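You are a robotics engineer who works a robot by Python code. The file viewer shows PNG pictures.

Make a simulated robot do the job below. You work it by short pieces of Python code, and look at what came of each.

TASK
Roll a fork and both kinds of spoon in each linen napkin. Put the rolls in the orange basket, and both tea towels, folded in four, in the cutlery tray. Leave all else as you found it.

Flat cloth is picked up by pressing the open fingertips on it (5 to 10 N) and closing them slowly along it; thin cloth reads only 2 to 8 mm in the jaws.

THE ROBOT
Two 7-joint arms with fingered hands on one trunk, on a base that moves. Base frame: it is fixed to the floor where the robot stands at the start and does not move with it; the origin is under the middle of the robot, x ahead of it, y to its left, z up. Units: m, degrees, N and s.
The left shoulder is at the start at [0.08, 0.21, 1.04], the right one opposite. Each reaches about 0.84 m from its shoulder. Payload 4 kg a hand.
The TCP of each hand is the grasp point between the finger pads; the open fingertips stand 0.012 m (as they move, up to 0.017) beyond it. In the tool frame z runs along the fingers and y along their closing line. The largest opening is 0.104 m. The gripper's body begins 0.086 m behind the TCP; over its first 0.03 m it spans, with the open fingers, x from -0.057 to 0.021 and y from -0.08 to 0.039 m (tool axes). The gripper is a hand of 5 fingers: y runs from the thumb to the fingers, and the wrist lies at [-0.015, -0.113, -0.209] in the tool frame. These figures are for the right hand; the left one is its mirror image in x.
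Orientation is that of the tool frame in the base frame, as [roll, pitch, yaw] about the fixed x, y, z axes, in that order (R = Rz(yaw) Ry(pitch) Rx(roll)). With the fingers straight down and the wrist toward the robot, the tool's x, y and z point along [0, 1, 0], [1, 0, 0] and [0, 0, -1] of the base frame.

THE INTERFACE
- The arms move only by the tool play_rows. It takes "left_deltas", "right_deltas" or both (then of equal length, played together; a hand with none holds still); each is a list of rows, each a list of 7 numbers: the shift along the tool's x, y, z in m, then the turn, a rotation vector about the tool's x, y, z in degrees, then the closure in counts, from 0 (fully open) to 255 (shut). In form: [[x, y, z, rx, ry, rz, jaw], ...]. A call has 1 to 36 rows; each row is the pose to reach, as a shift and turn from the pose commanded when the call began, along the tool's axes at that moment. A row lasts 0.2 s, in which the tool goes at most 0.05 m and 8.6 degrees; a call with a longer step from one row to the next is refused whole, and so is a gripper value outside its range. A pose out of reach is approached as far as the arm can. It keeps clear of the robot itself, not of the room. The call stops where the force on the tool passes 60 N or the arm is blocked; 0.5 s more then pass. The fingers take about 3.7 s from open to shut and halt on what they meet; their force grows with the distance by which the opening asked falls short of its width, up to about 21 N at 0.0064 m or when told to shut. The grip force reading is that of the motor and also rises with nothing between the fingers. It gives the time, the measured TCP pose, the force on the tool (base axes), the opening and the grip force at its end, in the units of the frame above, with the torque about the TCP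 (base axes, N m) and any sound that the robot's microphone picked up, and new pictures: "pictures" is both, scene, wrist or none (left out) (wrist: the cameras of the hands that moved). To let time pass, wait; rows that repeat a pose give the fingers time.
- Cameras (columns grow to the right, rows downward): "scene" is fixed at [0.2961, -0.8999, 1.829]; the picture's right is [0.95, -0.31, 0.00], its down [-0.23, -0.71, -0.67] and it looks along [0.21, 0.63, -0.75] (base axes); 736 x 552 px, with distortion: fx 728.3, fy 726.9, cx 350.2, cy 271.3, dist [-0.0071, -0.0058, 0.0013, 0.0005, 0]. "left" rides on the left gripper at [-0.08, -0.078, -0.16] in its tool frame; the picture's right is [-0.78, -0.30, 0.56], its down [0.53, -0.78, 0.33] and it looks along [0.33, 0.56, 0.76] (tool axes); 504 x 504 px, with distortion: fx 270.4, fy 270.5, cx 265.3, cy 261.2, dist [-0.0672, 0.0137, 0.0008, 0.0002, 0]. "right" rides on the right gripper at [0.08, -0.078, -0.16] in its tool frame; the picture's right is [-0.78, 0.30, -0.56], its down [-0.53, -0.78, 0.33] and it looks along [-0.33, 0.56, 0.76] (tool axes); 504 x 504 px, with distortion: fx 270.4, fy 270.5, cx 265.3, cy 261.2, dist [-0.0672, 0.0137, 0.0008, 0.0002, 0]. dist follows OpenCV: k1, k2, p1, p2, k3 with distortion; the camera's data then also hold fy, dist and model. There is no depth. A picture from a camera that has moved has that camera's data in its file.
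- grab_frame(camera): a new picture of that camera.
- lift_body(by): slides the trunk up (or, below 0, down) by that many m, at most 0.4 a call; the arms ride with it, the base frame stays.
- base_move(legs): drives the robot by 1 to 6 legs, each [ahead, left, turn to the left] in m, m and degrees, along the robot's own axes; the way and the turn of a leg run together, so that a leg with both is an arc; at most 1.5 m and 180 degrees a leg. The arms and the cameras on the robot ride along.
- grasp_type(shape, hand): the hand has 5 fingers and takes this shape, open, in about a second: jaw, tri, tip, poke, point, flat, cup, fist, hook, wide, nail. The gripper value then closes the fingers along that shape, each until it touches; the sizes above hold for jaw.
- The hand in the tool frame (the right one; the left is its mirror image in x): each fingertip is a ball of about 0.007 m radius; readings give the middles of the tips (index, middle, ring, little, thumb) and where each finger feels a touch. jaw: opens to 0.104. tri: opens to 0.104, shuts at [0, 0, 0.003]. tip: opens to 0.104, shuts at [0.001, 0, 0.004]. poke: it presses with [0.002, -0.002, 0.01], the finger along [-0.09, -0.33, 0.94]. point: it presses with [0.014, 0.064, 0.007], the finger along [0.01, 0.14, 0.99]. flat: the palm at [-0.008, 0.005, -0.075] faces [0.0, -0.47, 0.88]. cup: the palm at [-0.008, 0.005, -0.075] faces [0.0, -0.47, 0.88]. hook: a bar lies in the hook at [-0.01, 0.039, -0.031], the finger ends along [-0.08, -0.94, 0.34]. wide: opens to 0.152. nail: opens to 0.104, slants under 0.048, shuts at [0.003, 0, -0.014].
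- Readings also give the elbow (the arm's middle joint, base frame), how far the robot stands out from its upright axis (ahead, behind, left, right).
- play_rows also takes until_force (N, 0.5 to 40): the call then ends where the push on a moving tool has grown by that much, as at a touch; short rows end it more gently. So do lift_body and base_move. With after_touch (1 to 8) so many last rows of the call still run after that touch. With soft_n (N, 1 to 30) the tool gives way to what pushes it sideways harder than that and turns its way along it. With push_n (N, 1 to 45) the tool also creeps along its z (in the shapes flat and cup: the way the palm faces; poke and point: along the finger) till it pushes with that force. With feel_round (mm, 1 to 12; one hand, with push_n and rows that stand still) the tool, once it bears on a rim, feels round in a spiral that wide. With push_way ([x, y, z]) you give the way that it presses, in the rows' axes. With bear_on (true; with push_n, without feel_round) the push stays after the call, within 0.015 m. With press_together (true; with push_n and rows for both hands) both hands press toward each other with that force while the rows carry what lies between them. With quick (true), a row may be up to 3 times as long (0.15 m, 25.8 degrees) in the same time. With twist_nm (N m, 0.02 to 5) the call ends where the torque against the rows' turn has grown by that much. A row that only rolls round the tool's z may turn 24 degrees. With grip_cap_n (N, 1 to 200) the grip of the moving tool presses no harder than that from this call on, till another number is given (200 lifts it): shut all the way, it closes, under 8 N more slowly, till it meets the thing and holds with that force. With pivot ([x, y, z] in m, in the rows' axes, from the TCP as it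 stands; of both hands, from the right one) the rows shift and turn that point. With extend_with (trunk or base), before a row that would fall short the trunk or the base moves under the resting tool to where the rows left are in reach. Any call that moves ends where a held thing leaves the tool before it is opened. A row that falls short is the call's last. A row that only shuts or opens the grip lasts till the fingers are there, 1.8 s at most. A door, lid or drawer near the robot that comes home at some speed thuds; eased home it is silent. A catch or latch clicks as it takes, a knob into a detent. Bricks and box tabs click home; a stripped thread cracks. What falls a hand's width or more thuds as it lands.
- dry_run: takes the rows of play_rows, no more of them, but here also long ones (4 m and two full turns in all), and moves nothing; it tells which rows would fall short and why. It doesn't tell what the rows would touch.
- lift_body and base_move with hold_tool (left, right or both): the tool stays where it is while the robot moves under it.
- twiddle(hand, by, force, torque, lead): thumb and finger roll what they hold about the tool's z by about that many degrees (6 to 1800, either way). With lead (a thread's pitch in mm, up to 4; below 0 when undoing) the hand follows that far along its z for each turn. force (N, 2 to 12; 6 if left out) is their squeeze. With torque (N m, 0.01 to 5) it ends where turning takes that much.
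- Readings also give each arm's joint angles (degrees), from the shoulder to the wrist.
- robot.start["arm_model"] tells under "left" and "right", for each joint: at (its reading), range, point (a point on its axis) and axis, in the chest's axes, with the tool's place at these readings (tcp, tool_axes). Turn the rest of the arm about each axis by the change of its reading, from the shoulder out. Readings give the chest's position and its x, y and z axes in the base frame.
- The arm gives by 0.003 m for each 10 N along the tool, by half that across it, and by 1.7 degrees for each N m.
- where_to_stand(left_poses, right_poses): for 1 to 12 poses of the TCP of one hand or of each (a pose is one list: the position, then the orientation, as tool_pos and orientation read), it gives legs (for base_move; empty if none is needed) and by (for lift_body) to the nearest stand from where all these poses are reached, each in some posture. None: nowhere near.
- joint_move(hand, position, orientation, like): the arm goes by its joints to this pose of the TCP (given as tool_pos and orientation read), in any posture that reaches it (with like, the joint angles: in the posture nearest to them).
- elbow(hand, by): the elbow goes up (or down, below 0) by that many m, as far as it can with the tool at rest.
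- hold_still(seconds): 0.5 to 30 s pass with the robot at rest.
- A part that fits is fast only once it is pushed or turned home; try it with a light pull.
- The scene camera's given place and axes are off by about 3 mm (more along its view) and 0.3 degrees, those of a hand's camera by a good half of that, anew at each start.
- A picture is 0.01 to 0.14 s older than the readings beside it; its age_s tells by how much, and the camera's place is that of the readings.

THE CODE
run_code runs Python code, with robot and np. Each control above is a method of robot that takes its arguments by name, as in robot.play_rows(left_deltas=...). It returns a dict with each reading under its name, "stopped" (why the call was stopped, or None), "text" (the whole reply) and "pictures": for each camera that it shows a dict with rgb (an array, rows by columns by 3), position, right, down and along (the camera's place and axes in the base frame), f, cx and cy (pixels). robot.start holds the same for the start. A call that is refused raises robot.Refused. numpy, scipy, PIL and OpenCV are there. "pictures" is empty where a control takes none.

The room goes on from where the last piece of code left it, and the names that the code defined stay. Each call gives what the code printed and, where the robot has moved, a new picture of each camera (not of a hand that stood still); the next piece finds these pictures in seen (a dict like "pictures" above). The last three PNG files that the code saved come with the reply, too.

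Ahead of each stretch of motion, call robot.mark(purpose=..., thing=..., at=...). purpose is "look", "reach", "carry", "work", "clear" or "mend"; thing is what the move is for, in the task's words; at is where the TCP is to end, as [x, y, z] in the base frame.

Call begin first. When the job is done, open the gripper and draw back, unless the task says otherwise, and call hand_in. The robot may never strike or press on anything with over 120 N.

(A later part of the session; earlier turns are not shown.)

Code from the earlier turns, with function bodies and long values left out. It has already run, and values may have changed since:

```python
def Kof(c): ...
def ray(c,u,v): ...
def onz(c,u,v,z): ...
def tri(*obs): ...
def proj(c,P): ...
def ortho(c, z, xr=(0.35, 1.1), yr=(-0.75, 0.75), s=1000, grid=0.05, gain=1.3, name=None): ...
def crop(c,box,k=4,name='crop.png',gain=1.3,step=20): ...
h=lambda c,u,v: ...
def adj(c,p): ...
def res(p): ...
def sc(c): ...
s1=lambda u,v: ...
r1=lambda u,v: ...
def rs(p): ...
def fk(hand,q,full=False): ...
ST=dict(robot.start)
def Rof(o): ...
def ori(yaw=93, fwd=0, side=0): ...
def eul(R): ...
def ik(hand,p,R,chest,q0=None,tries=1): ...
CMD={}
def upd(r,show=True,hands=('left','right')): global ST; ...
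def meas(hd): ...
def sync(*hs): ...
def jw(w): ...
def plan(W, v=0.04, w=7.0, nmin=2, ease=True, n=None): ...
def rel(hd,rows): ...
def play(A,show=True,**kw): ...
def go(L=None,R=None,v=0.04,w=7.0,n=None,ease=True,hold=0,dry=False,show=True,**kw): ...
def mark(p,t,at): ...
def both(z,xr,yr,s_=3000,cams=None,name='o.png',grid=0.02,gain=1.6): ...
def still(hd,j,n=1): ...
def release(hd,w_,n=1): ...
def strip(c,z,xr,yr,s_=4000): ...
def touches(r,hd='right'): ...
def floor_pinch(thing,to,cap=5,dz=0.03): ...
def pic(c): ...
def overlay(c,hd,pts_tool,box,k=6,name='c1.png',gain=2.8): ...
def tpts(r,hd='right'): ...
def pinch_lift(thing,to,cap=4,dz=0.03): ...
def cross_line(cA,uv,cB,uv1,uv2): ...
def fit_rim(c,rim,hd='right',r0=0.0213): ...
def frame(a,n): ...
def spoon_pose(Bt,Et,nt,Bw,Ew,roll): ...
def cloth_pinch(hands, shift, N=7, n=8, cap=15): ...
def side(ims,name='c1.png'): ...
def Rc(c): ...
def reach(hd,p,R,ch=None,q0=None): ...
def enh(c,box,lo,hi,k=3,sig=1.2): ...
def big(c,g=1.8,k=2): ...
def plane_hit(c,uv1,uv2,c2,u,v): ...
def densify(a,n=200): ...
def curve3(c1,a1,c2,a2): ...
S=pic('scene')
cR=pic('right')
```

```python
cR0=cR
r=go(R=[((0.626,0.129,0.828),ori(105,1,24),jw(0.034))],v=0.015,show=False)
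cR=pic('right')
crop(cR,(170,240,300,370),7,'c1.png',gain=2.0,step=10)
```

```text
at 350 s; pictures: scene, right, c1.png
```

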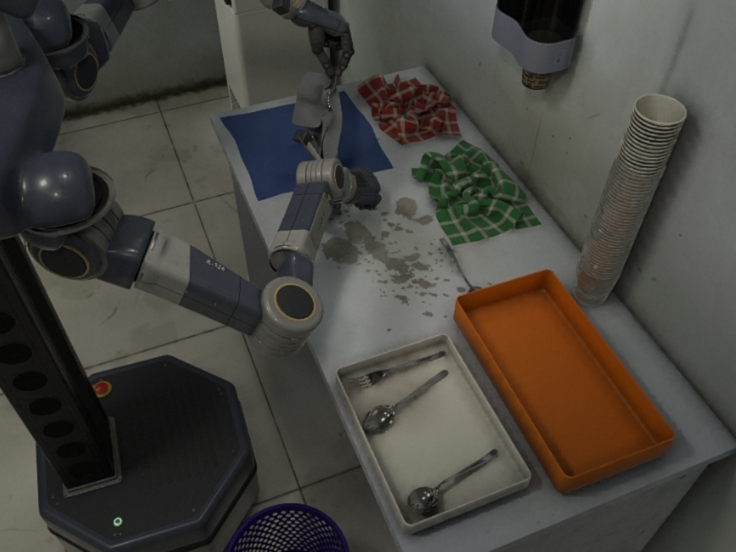

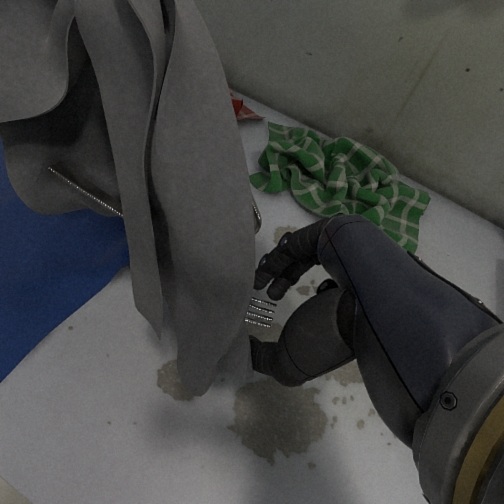

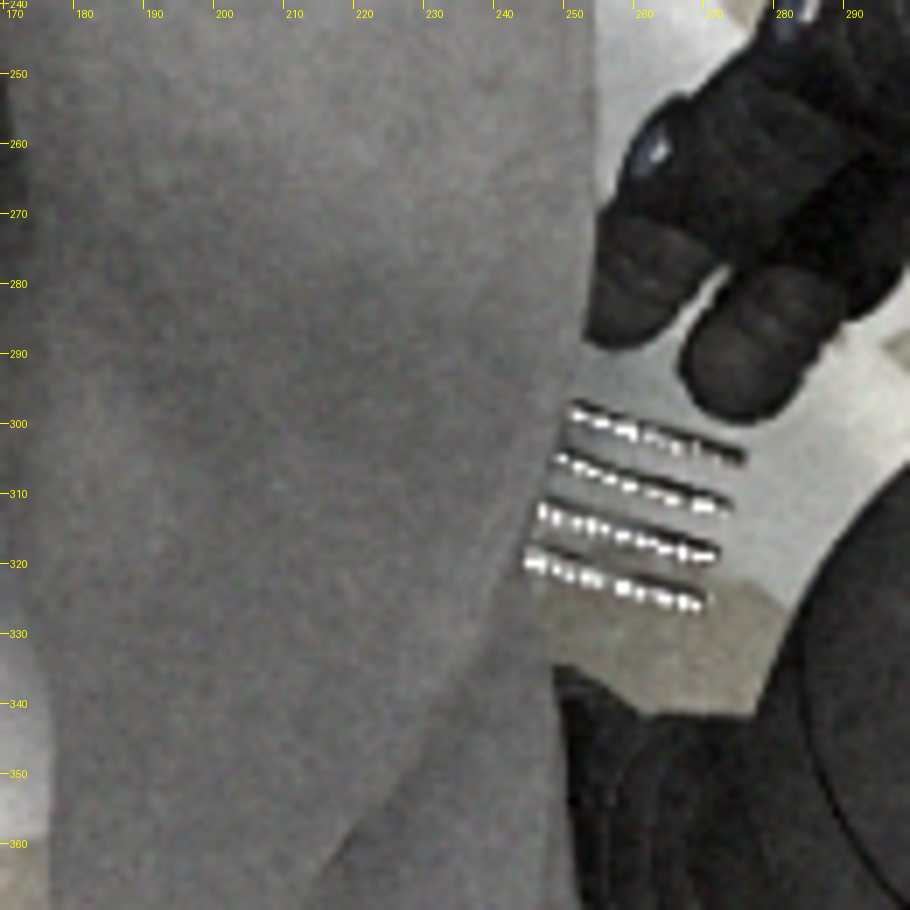

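```python
a=tri((cR0,241,295),(cR,276,305));b=tri((cR0,235,313),(cR,270,326));print(a,b)
p,R=meas('right');print(p,[ (p+R.apply(t)).round(4) for t in ST['right_fingertips']])
```

```text
(array([0.6449, 0.1221, 0.8128]), [0.0003, 0.0003]) (array([0.6285, 0.117 , 0.8105]), [0.0001, 0.0001])
[0.6268 0.1284 0.8274] [array([0.6472, 0.1433, 0.8274]), array([0.6519, 0.1291, 0.8213]), array([0.6312, 0.0826, 0.8684]), array([0.6338, 0.0701, 0.8689]), array([0.6032, 0.1233, 0.8243])]
at 350 s; pictures: none, as the robot has not moved
```

```python
r=go(R=[((0.633,0.132,0.816),ori(105,1,22),jw(0.028))],v=0.01,show=False)
r=play(still('right',jw(0.012),3),grip_cap_n=6,show=False)
r=play(still('right',255,3),grip_cap_n=8)
cR=pic('right')
crop(cR,(170,240,300,370),6,'c1.png',gain=2.0,step=10)
```

```text
t 353.9 stopped: None
  right [0.6338, 0.1323, 0.8153] [178.8, -22.3, 105.5] F [-0.2, -1.0, 0.6] w 0.0106 gf 8.2 q [21.2, 64.2, -88.6, 80.2, 46.9, -46.3, 59.3] el [0.405, -0.257, 1.009]
  > left_mean force: [-0.96, 0.99, -1.02]
  > left_touch: [[-0.0066, 0.0023, 0.003], [0.0078, 0.002, 0.0026], -, -, [-0.0005, 0.0005, 0.0018]]
  > right_mean force: [-0.26, -1.06, 0.57]
  > right_touch: [[0.009, 0.01, 0.0103], [-0.0094, 0.0088, 0.0045], -, -, [-0.0051, -0.014, 0.0112]]
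  > right joints allow a turn about the tool's z of: [120.0, -20.0]
  > stops so far: 1, the hardest at 63 N
at 354 s; pictures: scene, right, c1.png
```

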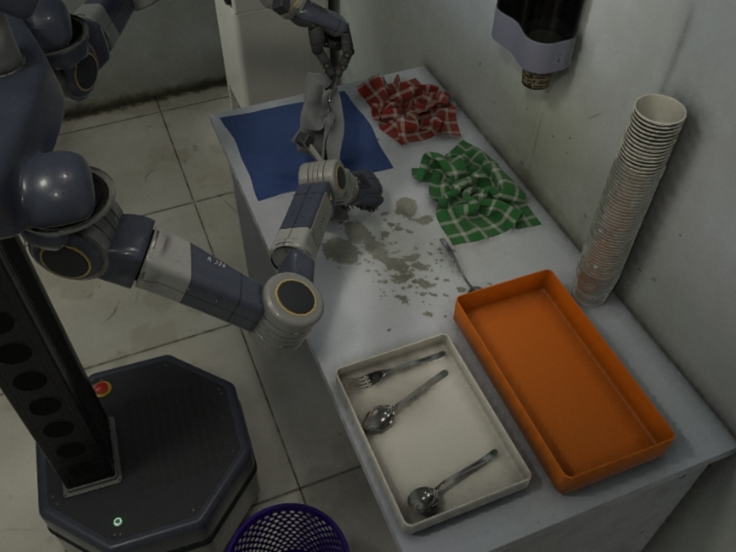

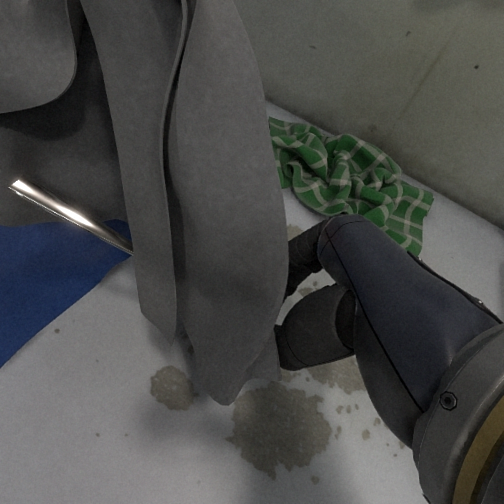

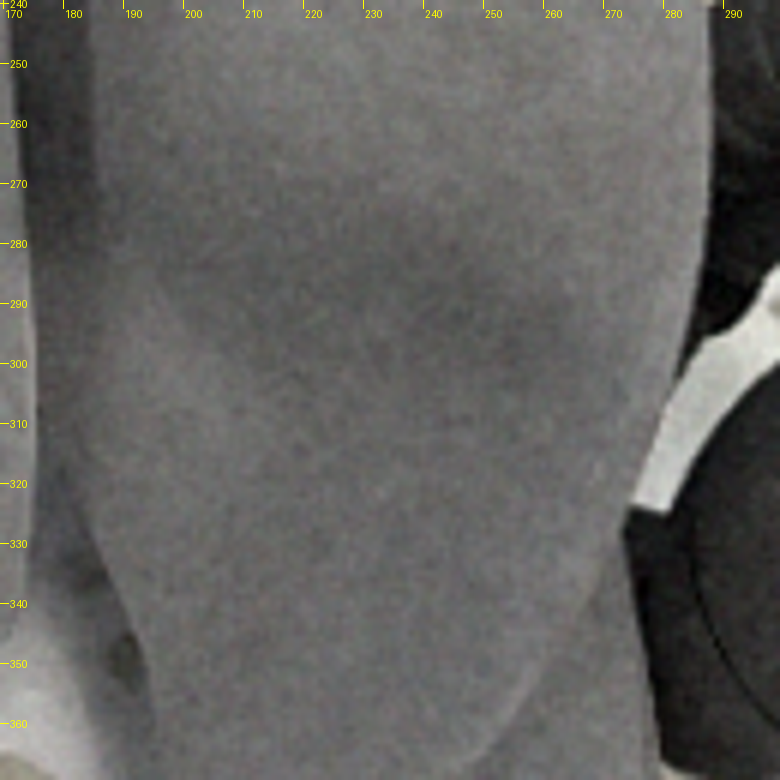

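```python
cR1=cR
mark('mend','fork',(0.642,0.09,0.802))
r=go(R=[((0.642,0.09,0.802),None,255)],v=0.008,grip_cap_n=10)
print(r['left_contact_force'])
S=pic('scene');cL=pic('left');cR=pic('right')
```

```text
t 355.8 stopped: None
  right [0.6429, 0.0899, 0.8017] [179.1, -22.1, 105.3] F [0.3, 1.1, 0.0] w 0.0106 gf 9.9 q [27.6, 63.9, -90.9, 80.1, 51.4, -43.2, 52.5] el [0.39, -0.2831, 1.008]
  > left_touch: [[-0.0059, 0.0035, 0.0041], [0.0077, 0.001, 0.0028], -, -, [-0.0008, -0.0003, 0.0011]]
  > right_touch: [[0.0104, 0.0094, 0.0103], [-0.0081, 0.0085, 0.0052], -, -, [-0.0061, -0.0132, 0.0109]]
  > right joints allow a turn about the tool's z of: [130.0, -20.0]
  > stops so far: 1, the hardest at 63 N
[-0.9, 0.0, -2.1]
at 356 s; pictures: scene, right
```

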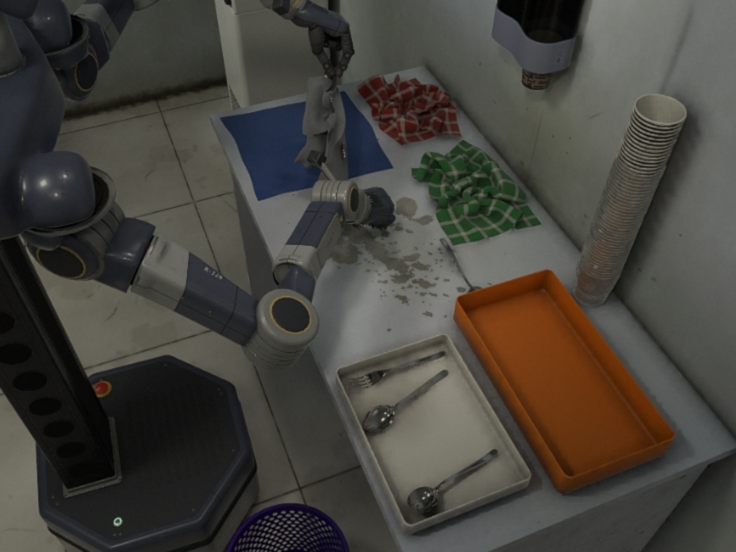

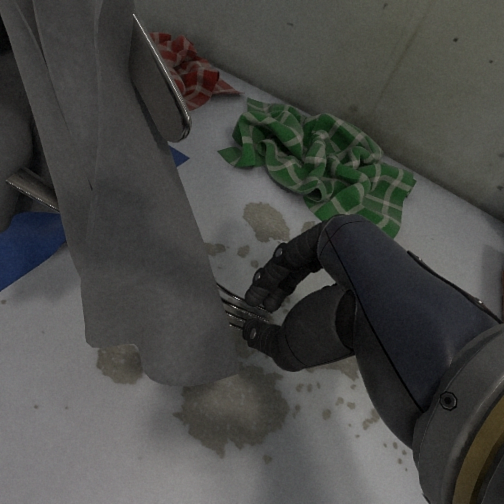

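```python
mark('mend','fork',(0.655,0.02,0.79))
r=go(L=[((0.615,0.32,0.98),ori(90,3,-12),255),((0.605,0.345,0.96),ori(92,3,-14),255)],R=[((0.647,0.07,0.797),None,255),((0.653,0.04,0.792),None,255)],v=0.012,grip_cap_n=16)
```

```text
t 358.5 stopped: stopped in row 12 (right hand): the held thing left the tool; the commanded pose is now the measured one
  left [0.6075, 0.3377, 0.9659] [176.9, 13.4, 90.8] F [-1.4, -0.7, 0.6] w 0.0002 gf 15.4 q [70.3, 81.2, -78.3, 103.2, 71.5, -63.1, 38.4] el [0.24, 0.565, 1.09]
  right [0.6506, 0.0507, 0.793] [179.1, -22.0, 105.3] F [-0.1, 0.3, -1.0] w 0.0 gf 3.1 q [33.2, 63.9, -92.7, 79.5, 56.7, -40.5, 44.9] el [0.375, -0.305, 1.009]
  > left_touch: [[-0.0077, 0.0018, 0.004], [0.0072, 0.0021, 0.0027], -, -, [0.0009, 0.0004, 0.0013]]
  > left joints allow a turn about the tool's z of: [170.0, -160.0]
  > right joints allow a turn about the tool's z of: [130.0, -10.0]
  > stops so far: 1, the hardest at 63 N
  > stopped in row 12 (right hand): the held thing left the tool; the commanded pose is now the measured one
at 359 s; pictures: scene, right, left
```

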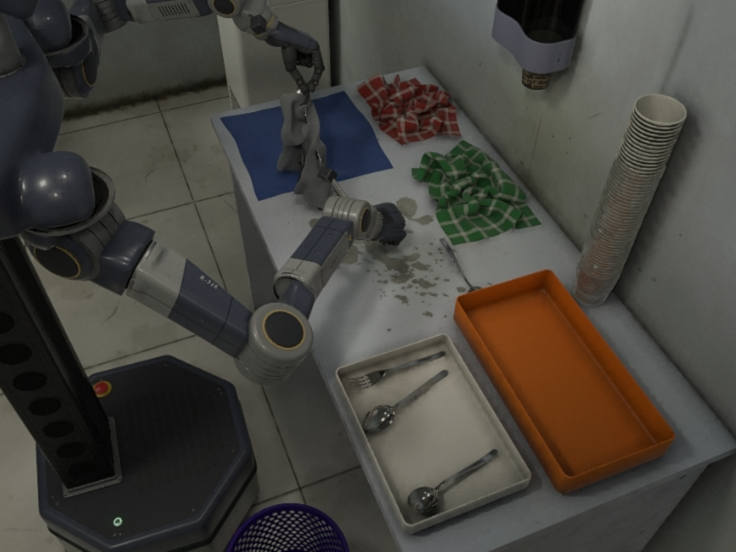

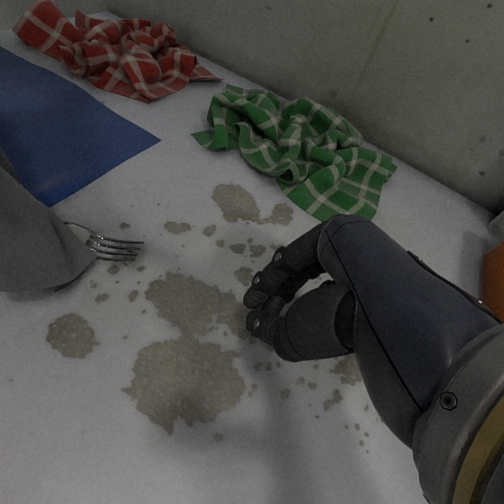

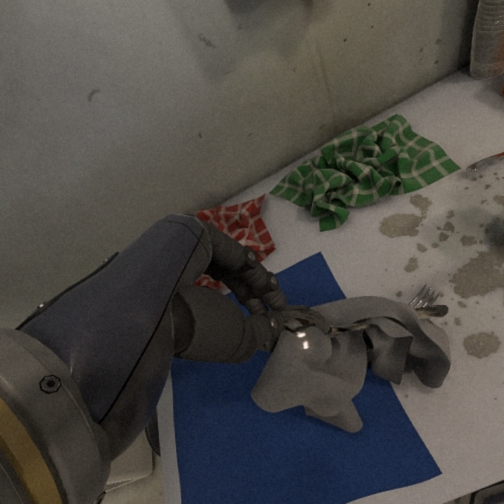

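```python
S=pic('scene');cL=pic('left');cR=pic('right')
crop(S,(260,60,380,230),6,'c0.png',gain=2.0,step=10)
side([crop(cL,(240,260,480,450),4,None,gain=2.2),crop(cR,(0,150,170,310),5,None,gain=2.0)],'c1.png')
```

```text
at 360 s; pictures: c0.png, c1.png
```

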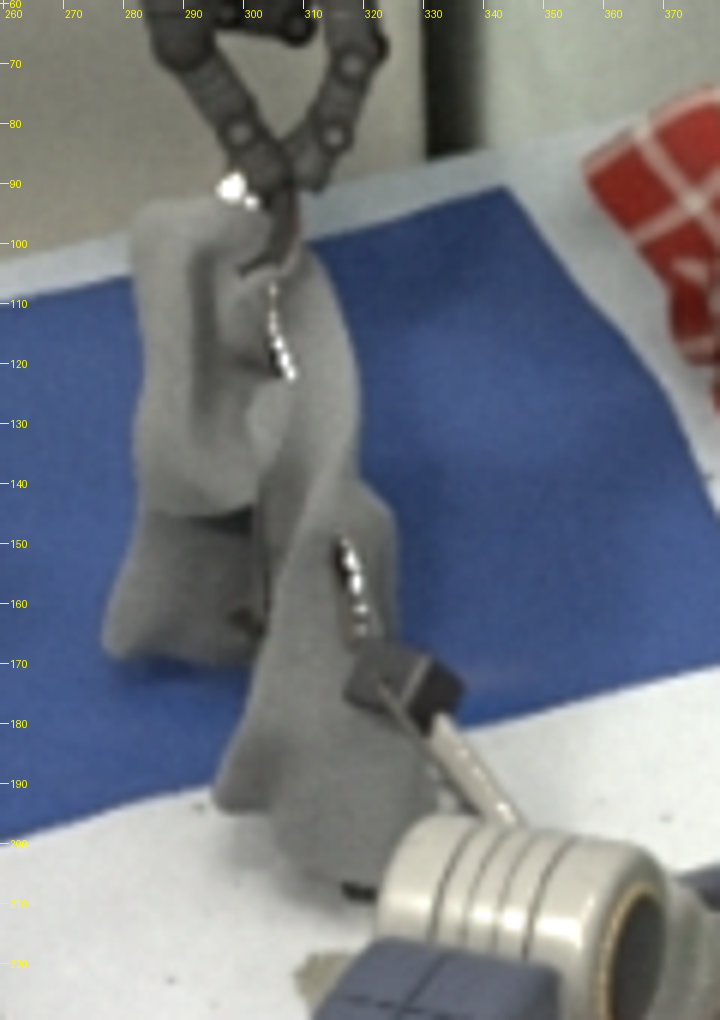

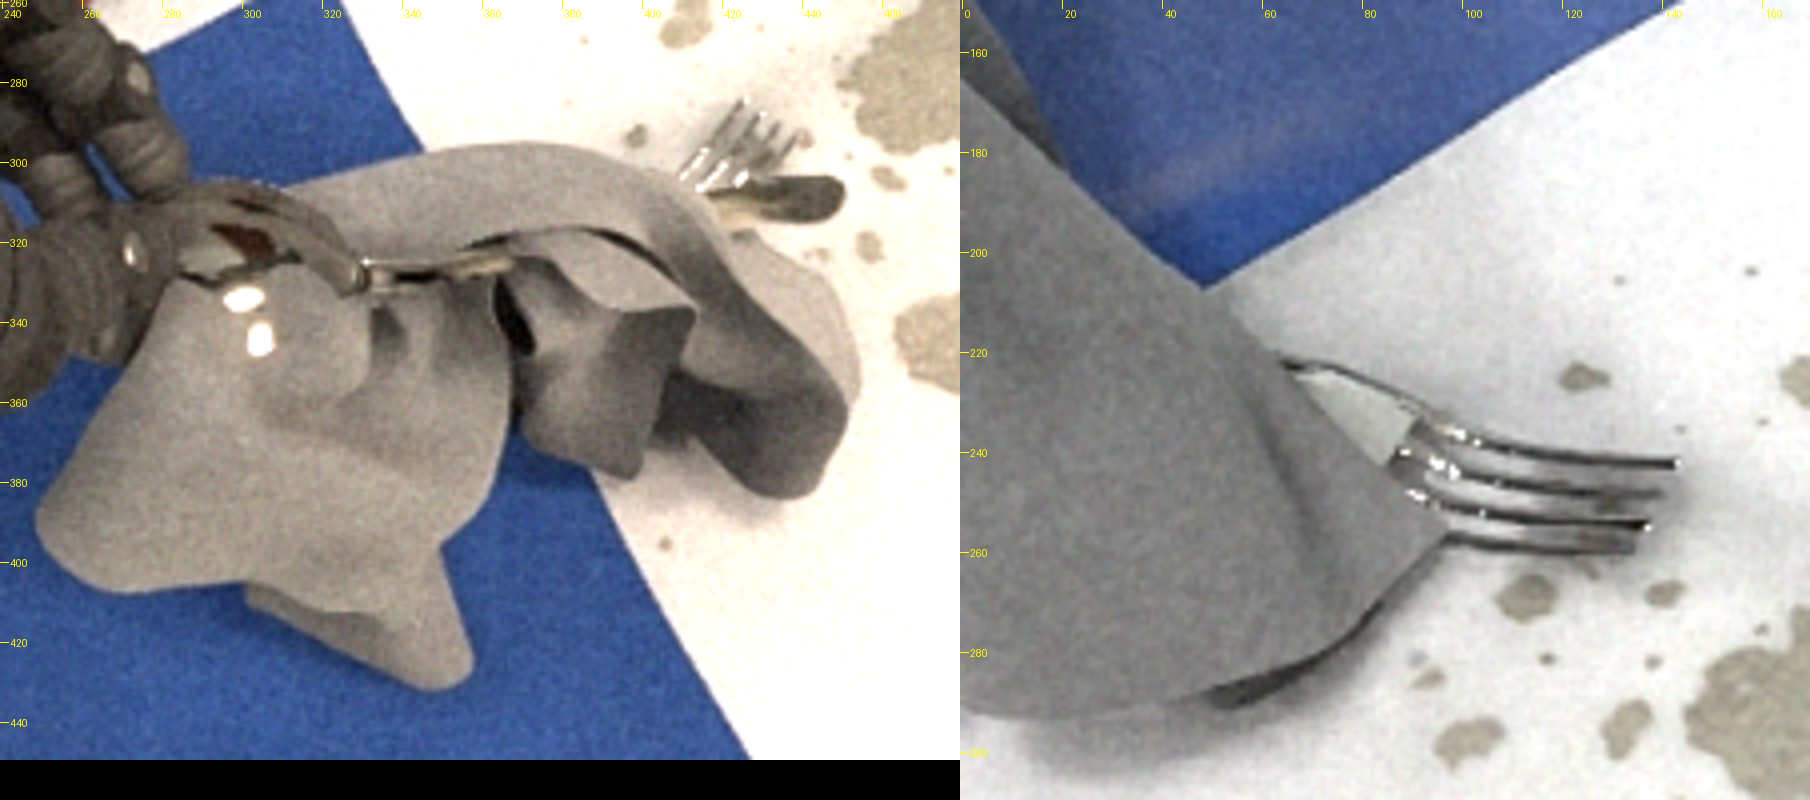

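```python
print(tri((cL,425,285),(cR,143,242)),tri((cL,440,295),(cR,134,259)),tri((cL,410,304),(cR,90,231)))
print('spoon end',tri((cL,449,309),(S,320,166)))
both(0.755,(0.54,0.72),(0.12,0.30),3500,[cL,cR],'o.png',gain=2.0)
```

```text
(array([0.6553, 0.1745, 0.7563]), [0.0001, 0.0001]) (array([0.636 , 0.1663, 0.7572]), [0.0015, 0.0015]) (array([0.6331, 0.2079, 0.7678]), [0.0026, 0.0026])
spoon end (array([0.5889, 0.2036, 0.8647]), [0.001, 0.001])
at 360 s; pictures: o.png
```

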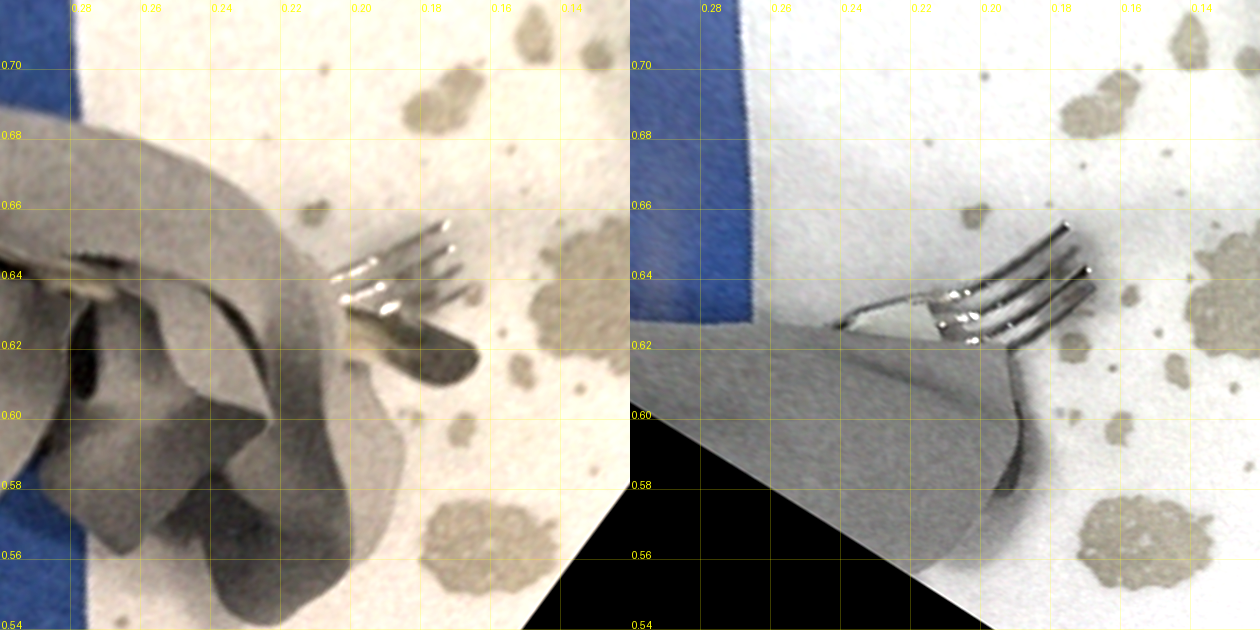

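```python
sync()
mark('mend','fork',(0.637,0.187,0.767))
r=go(R=[((0.642,0.15,0.80),ori(108,1,16),255),((0.637,0.187,0.772),ori(110,1,12),255)],v=0.025,grip_cap_n=8,show=False)
r=play(still('right',255,6),push_n=15,bear_on=True)
```

```text
t 363.6 stopped: None
  right [0.6385, 0.1902, 0.7644] [178.4, -12.0, 110.3] F [0.6, -2.2, 14.2] w 0.0 gf 8.1 q [4.0, 64.4, -89.9, 65.2, 40.9, -45.8, 59.7] el [0.429, -0.179, 1.01]
  > left_mean force: [-0.95, 0.01, -0.57]
  > left_touch: [[-0.008, 0.0029, 0.0025], [0.0078, 0.0018, 0.0031], -, -, [-0.0001, -0.0006, 0.0019]]
  > right_mean force: [0.61, -1.58, 10.14]
  > right_touch: [-, [-0.0107, 0.0002, 0.0069], -, -, -]
  > right joints allow a turn about the tool's z of: [80.0, -20.0]
  > stops so far: 1, the hardest at 63 N
at 364 s; pictures: scene, right
```

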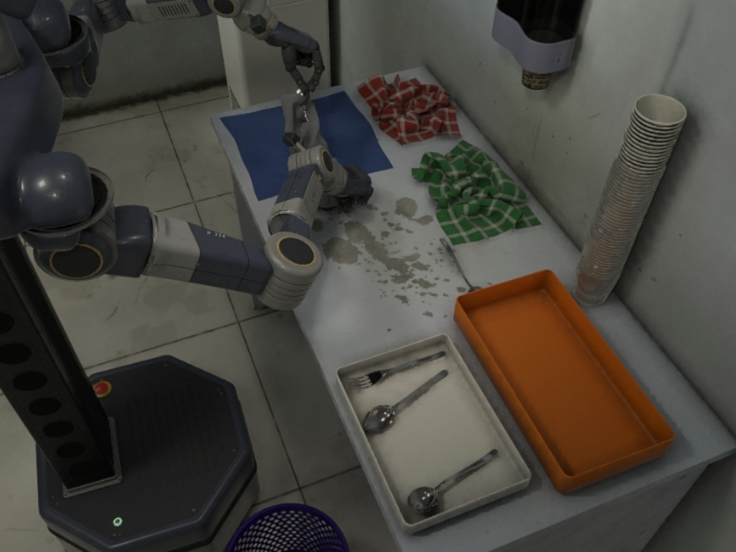

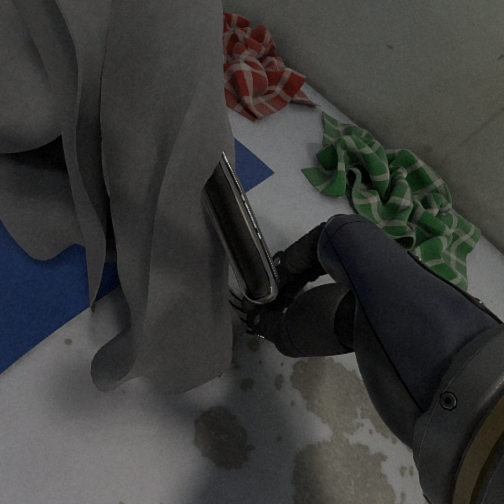

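```python
mark('mend','grey napkin',(0.55,0.47,0.89))
r=go(L=[((0.585,0.38,0.92),ori(98,3,-14),255),((0.555,0.46,0.89),ori(102,3,-12),255)],v=0.006,grip_cap_n=21,until_force=12)
print(r['right_contact_force'],r['right_tool_pos'])
S=pic('scene');cL=pic('left');cR=pic('right')
crop(S,(230,60,380,230),6,'c0.png',gain=2.0,step=10)
```

```text
t 370.9 stopped: None
  left [0.5545, 0.4602, 0.8908] [176.9, 11.9, 101.1] F [0.3, -0.8, -0.7] w 0.0 gf 21.2 q [91.5, 71.9, -87.3, 103.5, 66.7, -55.5, 27.4] el [0.132, 0.563, 1.046]
  > left_touch: [[-0.0071, 0.0026, 0.0035], [0.0076, 0.0025, 0.0026], -, -, [0.0008, 0.0007, 0.0029]]
  > right_touch: [-, [-0.0104, 0.0006, 0.0068], -, -, -]
  > left joints allow a turn about the tool's z of: [180.0, -160.0]
  > stops so far: 1, the hardest at 63 N
[1.9, -1.4, 15.5] [0.6384, 0.1903, 0.7644]
at 371 s; pictures: scene, left, c0.png
```

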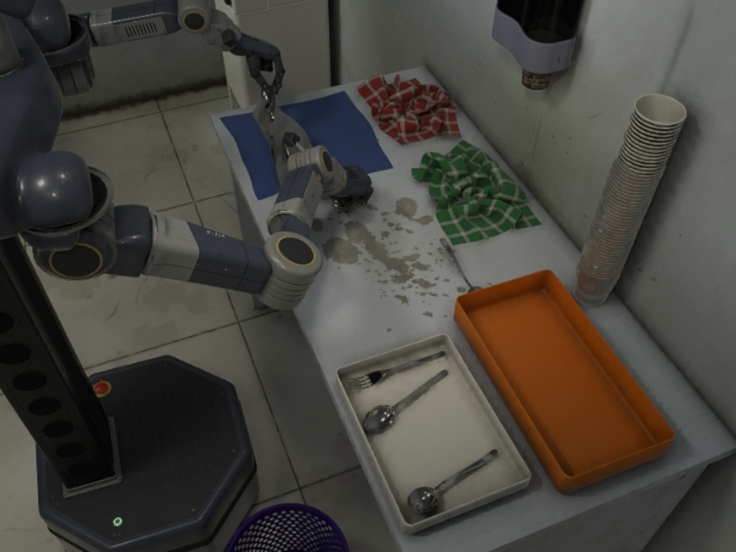

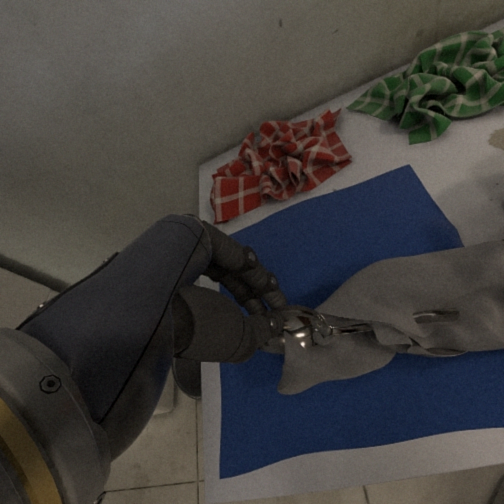

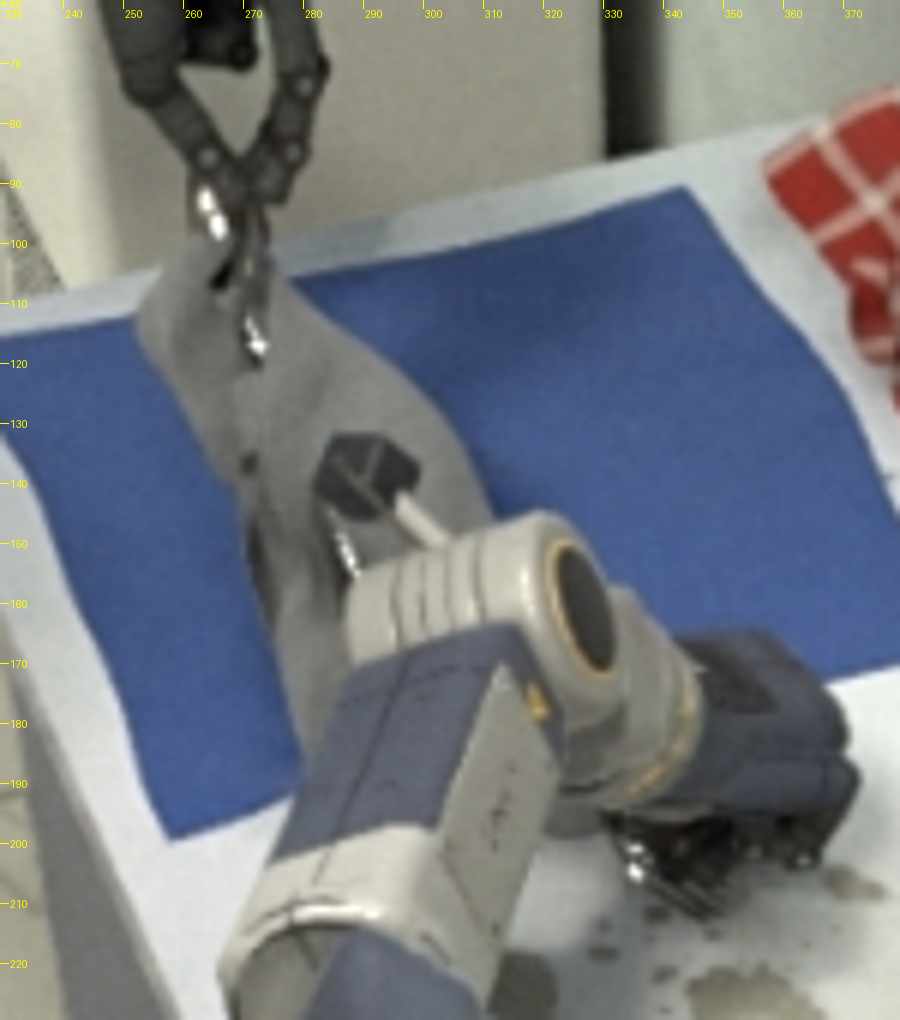

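```python
side([crop(cL,(240,220,504,420),4,None,gain=2.2),crop(cR,(0,0,320,400),2,None,gain=2.4)],'c1.png')
```

```text
at 371 s; pictures: c1.png
```

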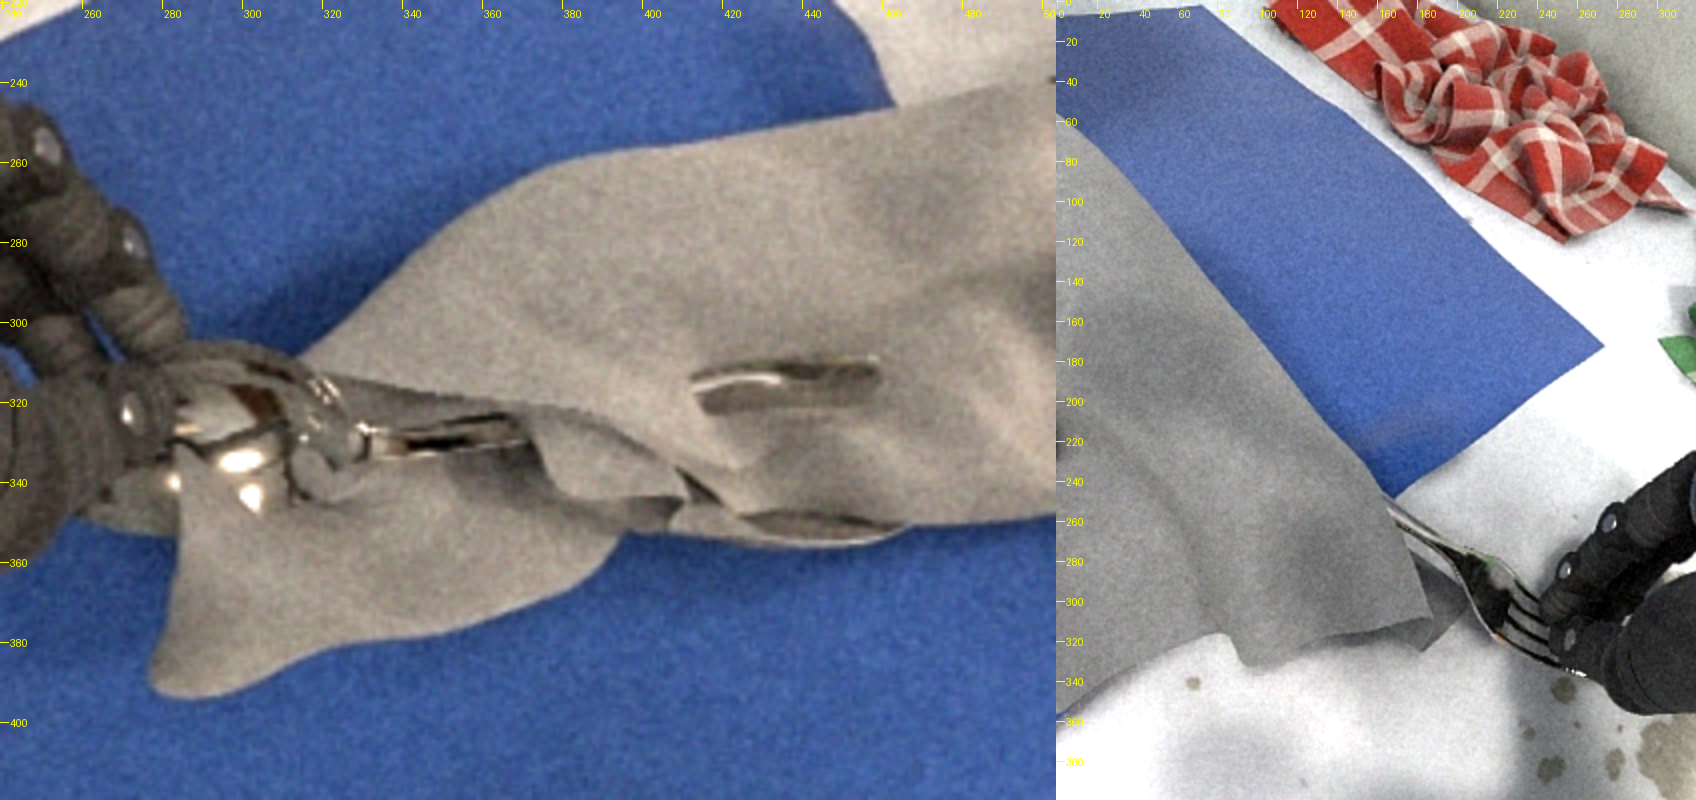

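```python
mark('mend','grey napkin',(0.54,0.55,0.885))
r=go(L=[((0.54,0.545,0.885),ori(102,3,-12),255)],v=0.006,grip_cap_n=21,until_force=12)
print(r['right_contact_force'],r['right_tool_pos'])
S=pic('scene');cL=pic('left');cR=pic('right')
side([crop(cL,(240,220,504,420),4,None,gain=2.2),crop(cR,(0,0,320,400),2,None,gain=2.4)],'c1.png')
```

```text
t 375.8 stopped: None
  left [0.5404, 0.5451, 0.8853] [176.9, 11.9, 101.1] F [-0.3, -0.7, 0.1] w 0.0 gf 21.0 q [96.2, 72.2, -84.8, 91.5, 79.7, -54.5, 6.7] el [0.108, 0.56, 1.047]
  > left_touch: [[-0.0069, 0.0022, 0.0021], [0.0057, 0.0023, 0.0026], -, -, [-0.0006, 0.0, 0.0032]]
  > right_touch: [-, [-0.0098, -0.0008, 0.0069], -, -, -]
  > left joints allow a turn about the tool's z of: [120.0, -190.0]
  > stops so far: 1, the hardest at 63 N
[1.0, -1.3, 15.6] [0.6379, 0.1908, 0.7644]
at 376 s; pictures: scene, left, c1.png
```

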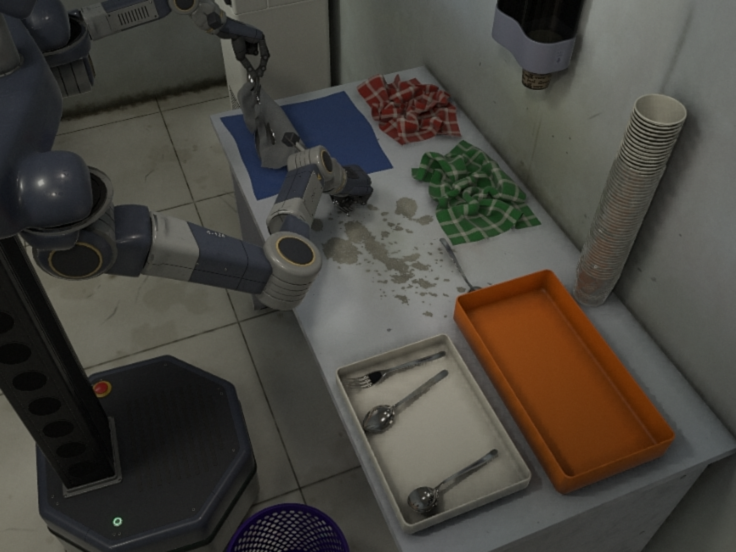

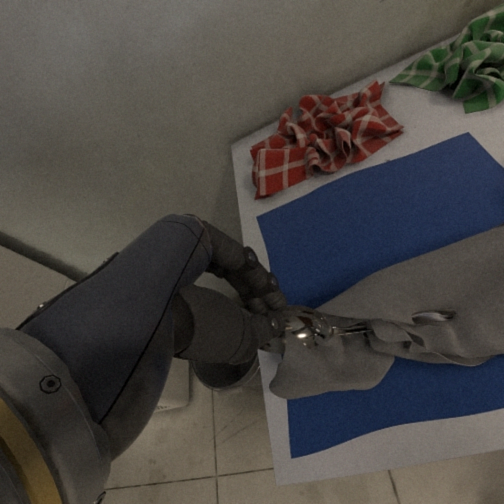

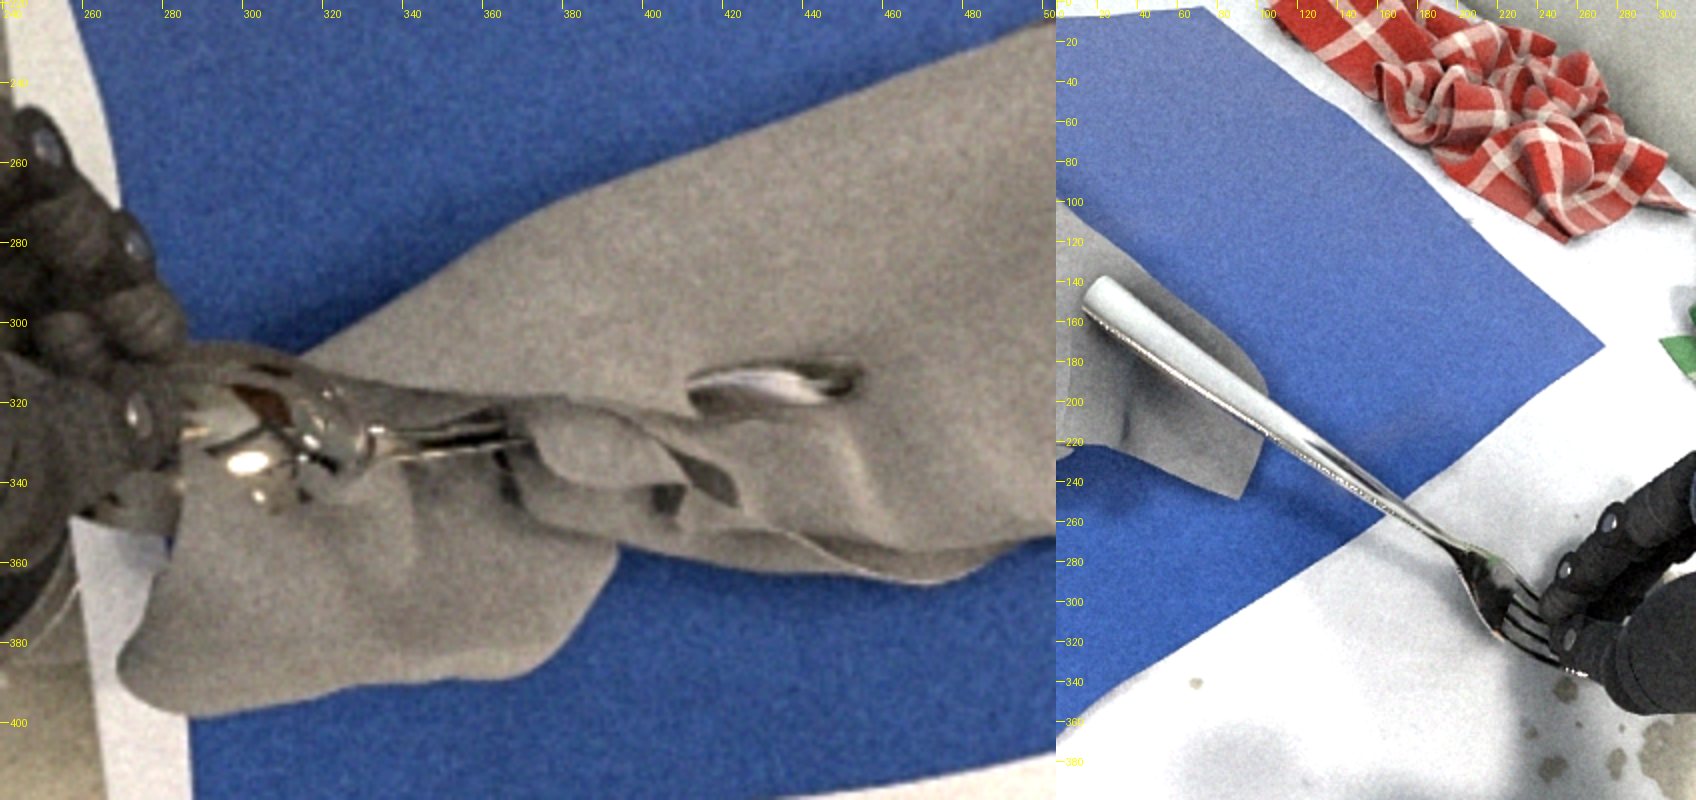

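```python
mark('mend','grey napkin',(0.56,0.47,1.10))
r=go(L=[((0.55,0.52,0.99),None,255),((0.57,0.44,1.10),ori(95,4,-10),255)],v=0.025,show=False)
sync('right');p=CMD['right'][0]
mark('clear','fork',(0.60,-0.02,0.86))
r=go(R=[(p+[0,-0.001,0.014],None,255)],v=0.003,ease=False,show=False)
sync('right')
r=go(R=[((0.635,0.15,0.82),ori(105,2,18),jw(0.02)),((0.61,-0.06,0.87),ori(92,2,35),jw(0.07))],L=[((0.59,0.36,1.10),None,255),((0.62,0.17,1.08),ori(92,4,-10),255)],v=0.022)
S=pic('scene');cL=pic('left');cR=pic('right')
crop(S,(260,40,420,260),5,'c0.png',gain=2.0,step=10)
```

```text
t 384.7 stopped: None
  left [0.62, 0.1693, 1.0799] [176.0, 10.1, 91.5] F [0.0, 1.3, 0.6] w 0.0 gf 20.4 q [38.7, 99.2, -68.6, 98.6, 69.9, -82.8, 65.3] el [0.38, 0.48, 1.181]
  right [0.6109, -0.0606, 0.869] [177.7, -35.0, 93.6] F [0.8, 0.5, 0.1] w 0.0735 gf 0.0 q [63.2, 62.3, -90.8, 99.6, 65.6, -43.0, 43.7] el [0.263, -0.387, 1.001]
  > left_touch: [[-0.0083, 0.0027, 0.0032], [0.0062, 0.0017, 0.0035], -, -, [-0.0001, 0.0009, 0.0015]]
  > left joints allow a turn about the tool's z of: [140.0, -70.0]
  > right joints allow a turn about the tool's z of: [160.0, -170.0]
  > stops so far: 1, the hardest at 63 N
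at 385 s; pictures: scene, right, left, c0.png
```

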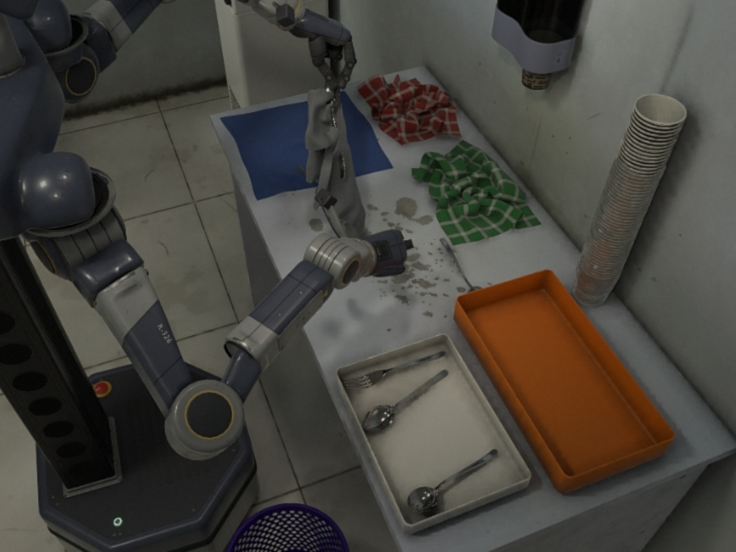

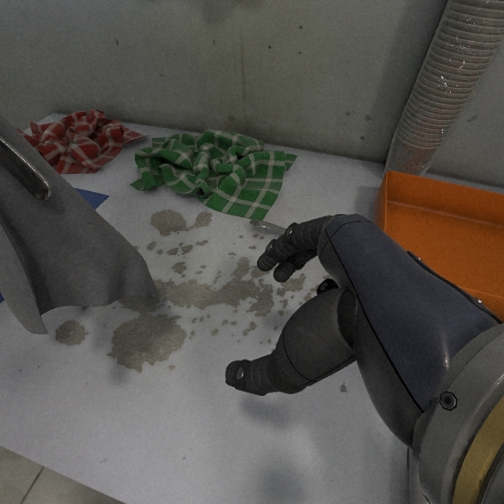

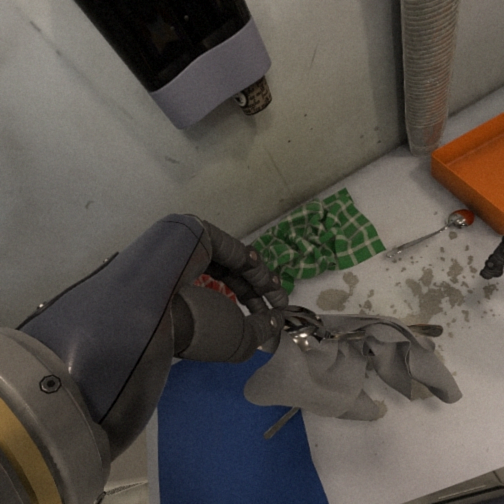

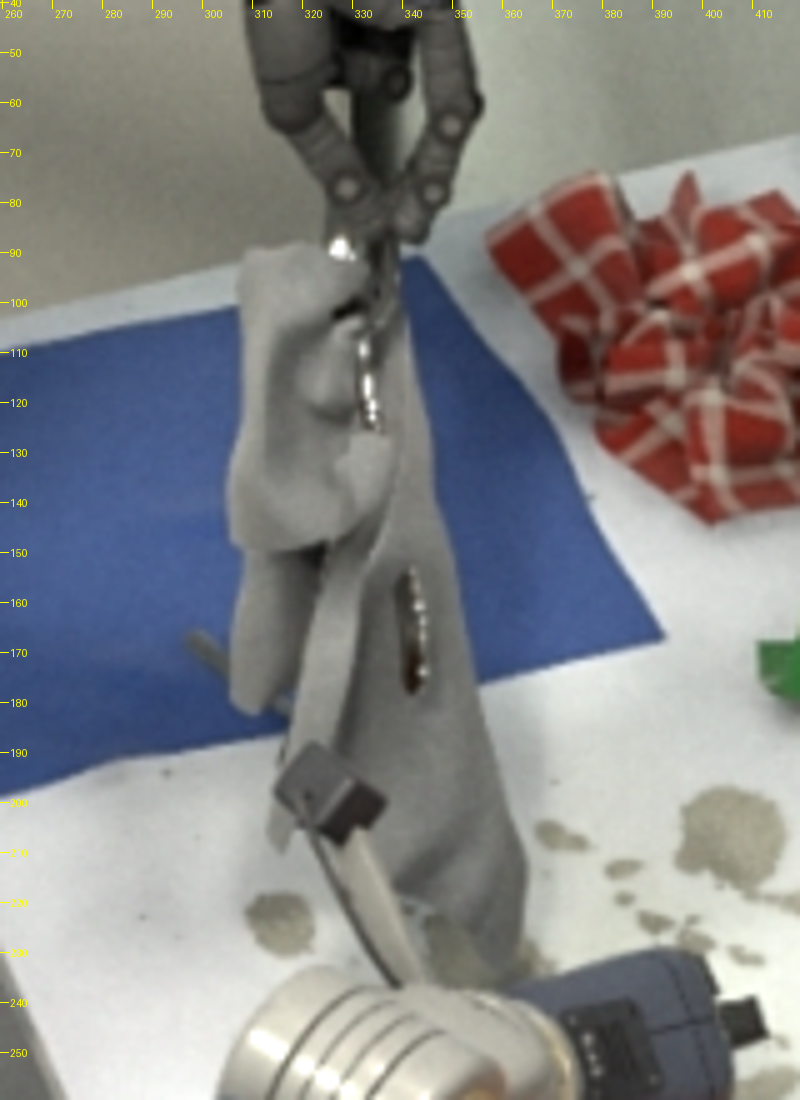

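```python
print('spoon end',tri((S,342,177),(cR,46,196),(cL,442,331)))
print('low corner',tri((cR,158,305),(cL,459,401)),tri((S,360,238),(cR,158,305)))
print('strip end',tri((S,316,209),(cR,46,333)))
print('shoulder',tri((S,365,212),(cR,140,255)))
side([crop(cL,(230,280,480,440),4,None,gain=2.2),crop(cR,(0,100,200,350),3,None,gain=2.2)],'c1.png')
```

```text
spoon end (array([0.5916, 0.0541, 0.9563]), [0.0021, 0.0019, 0.0003])
low corner (array([0.5677, 0.0408, 0.8399]), [0.0343, 0.0343]) (array([0.6267, 0.0665, 0.7741]), [0.0038, 0.0038])
strip end (array([0.5395, 0.0512, 0.8948]), [0.0022, 0.0022])
shoulder (array([0.6457, 0.0827, 0.8291]), [0.0001, 0.0001])
at 385 s; pictures: c1.png
```

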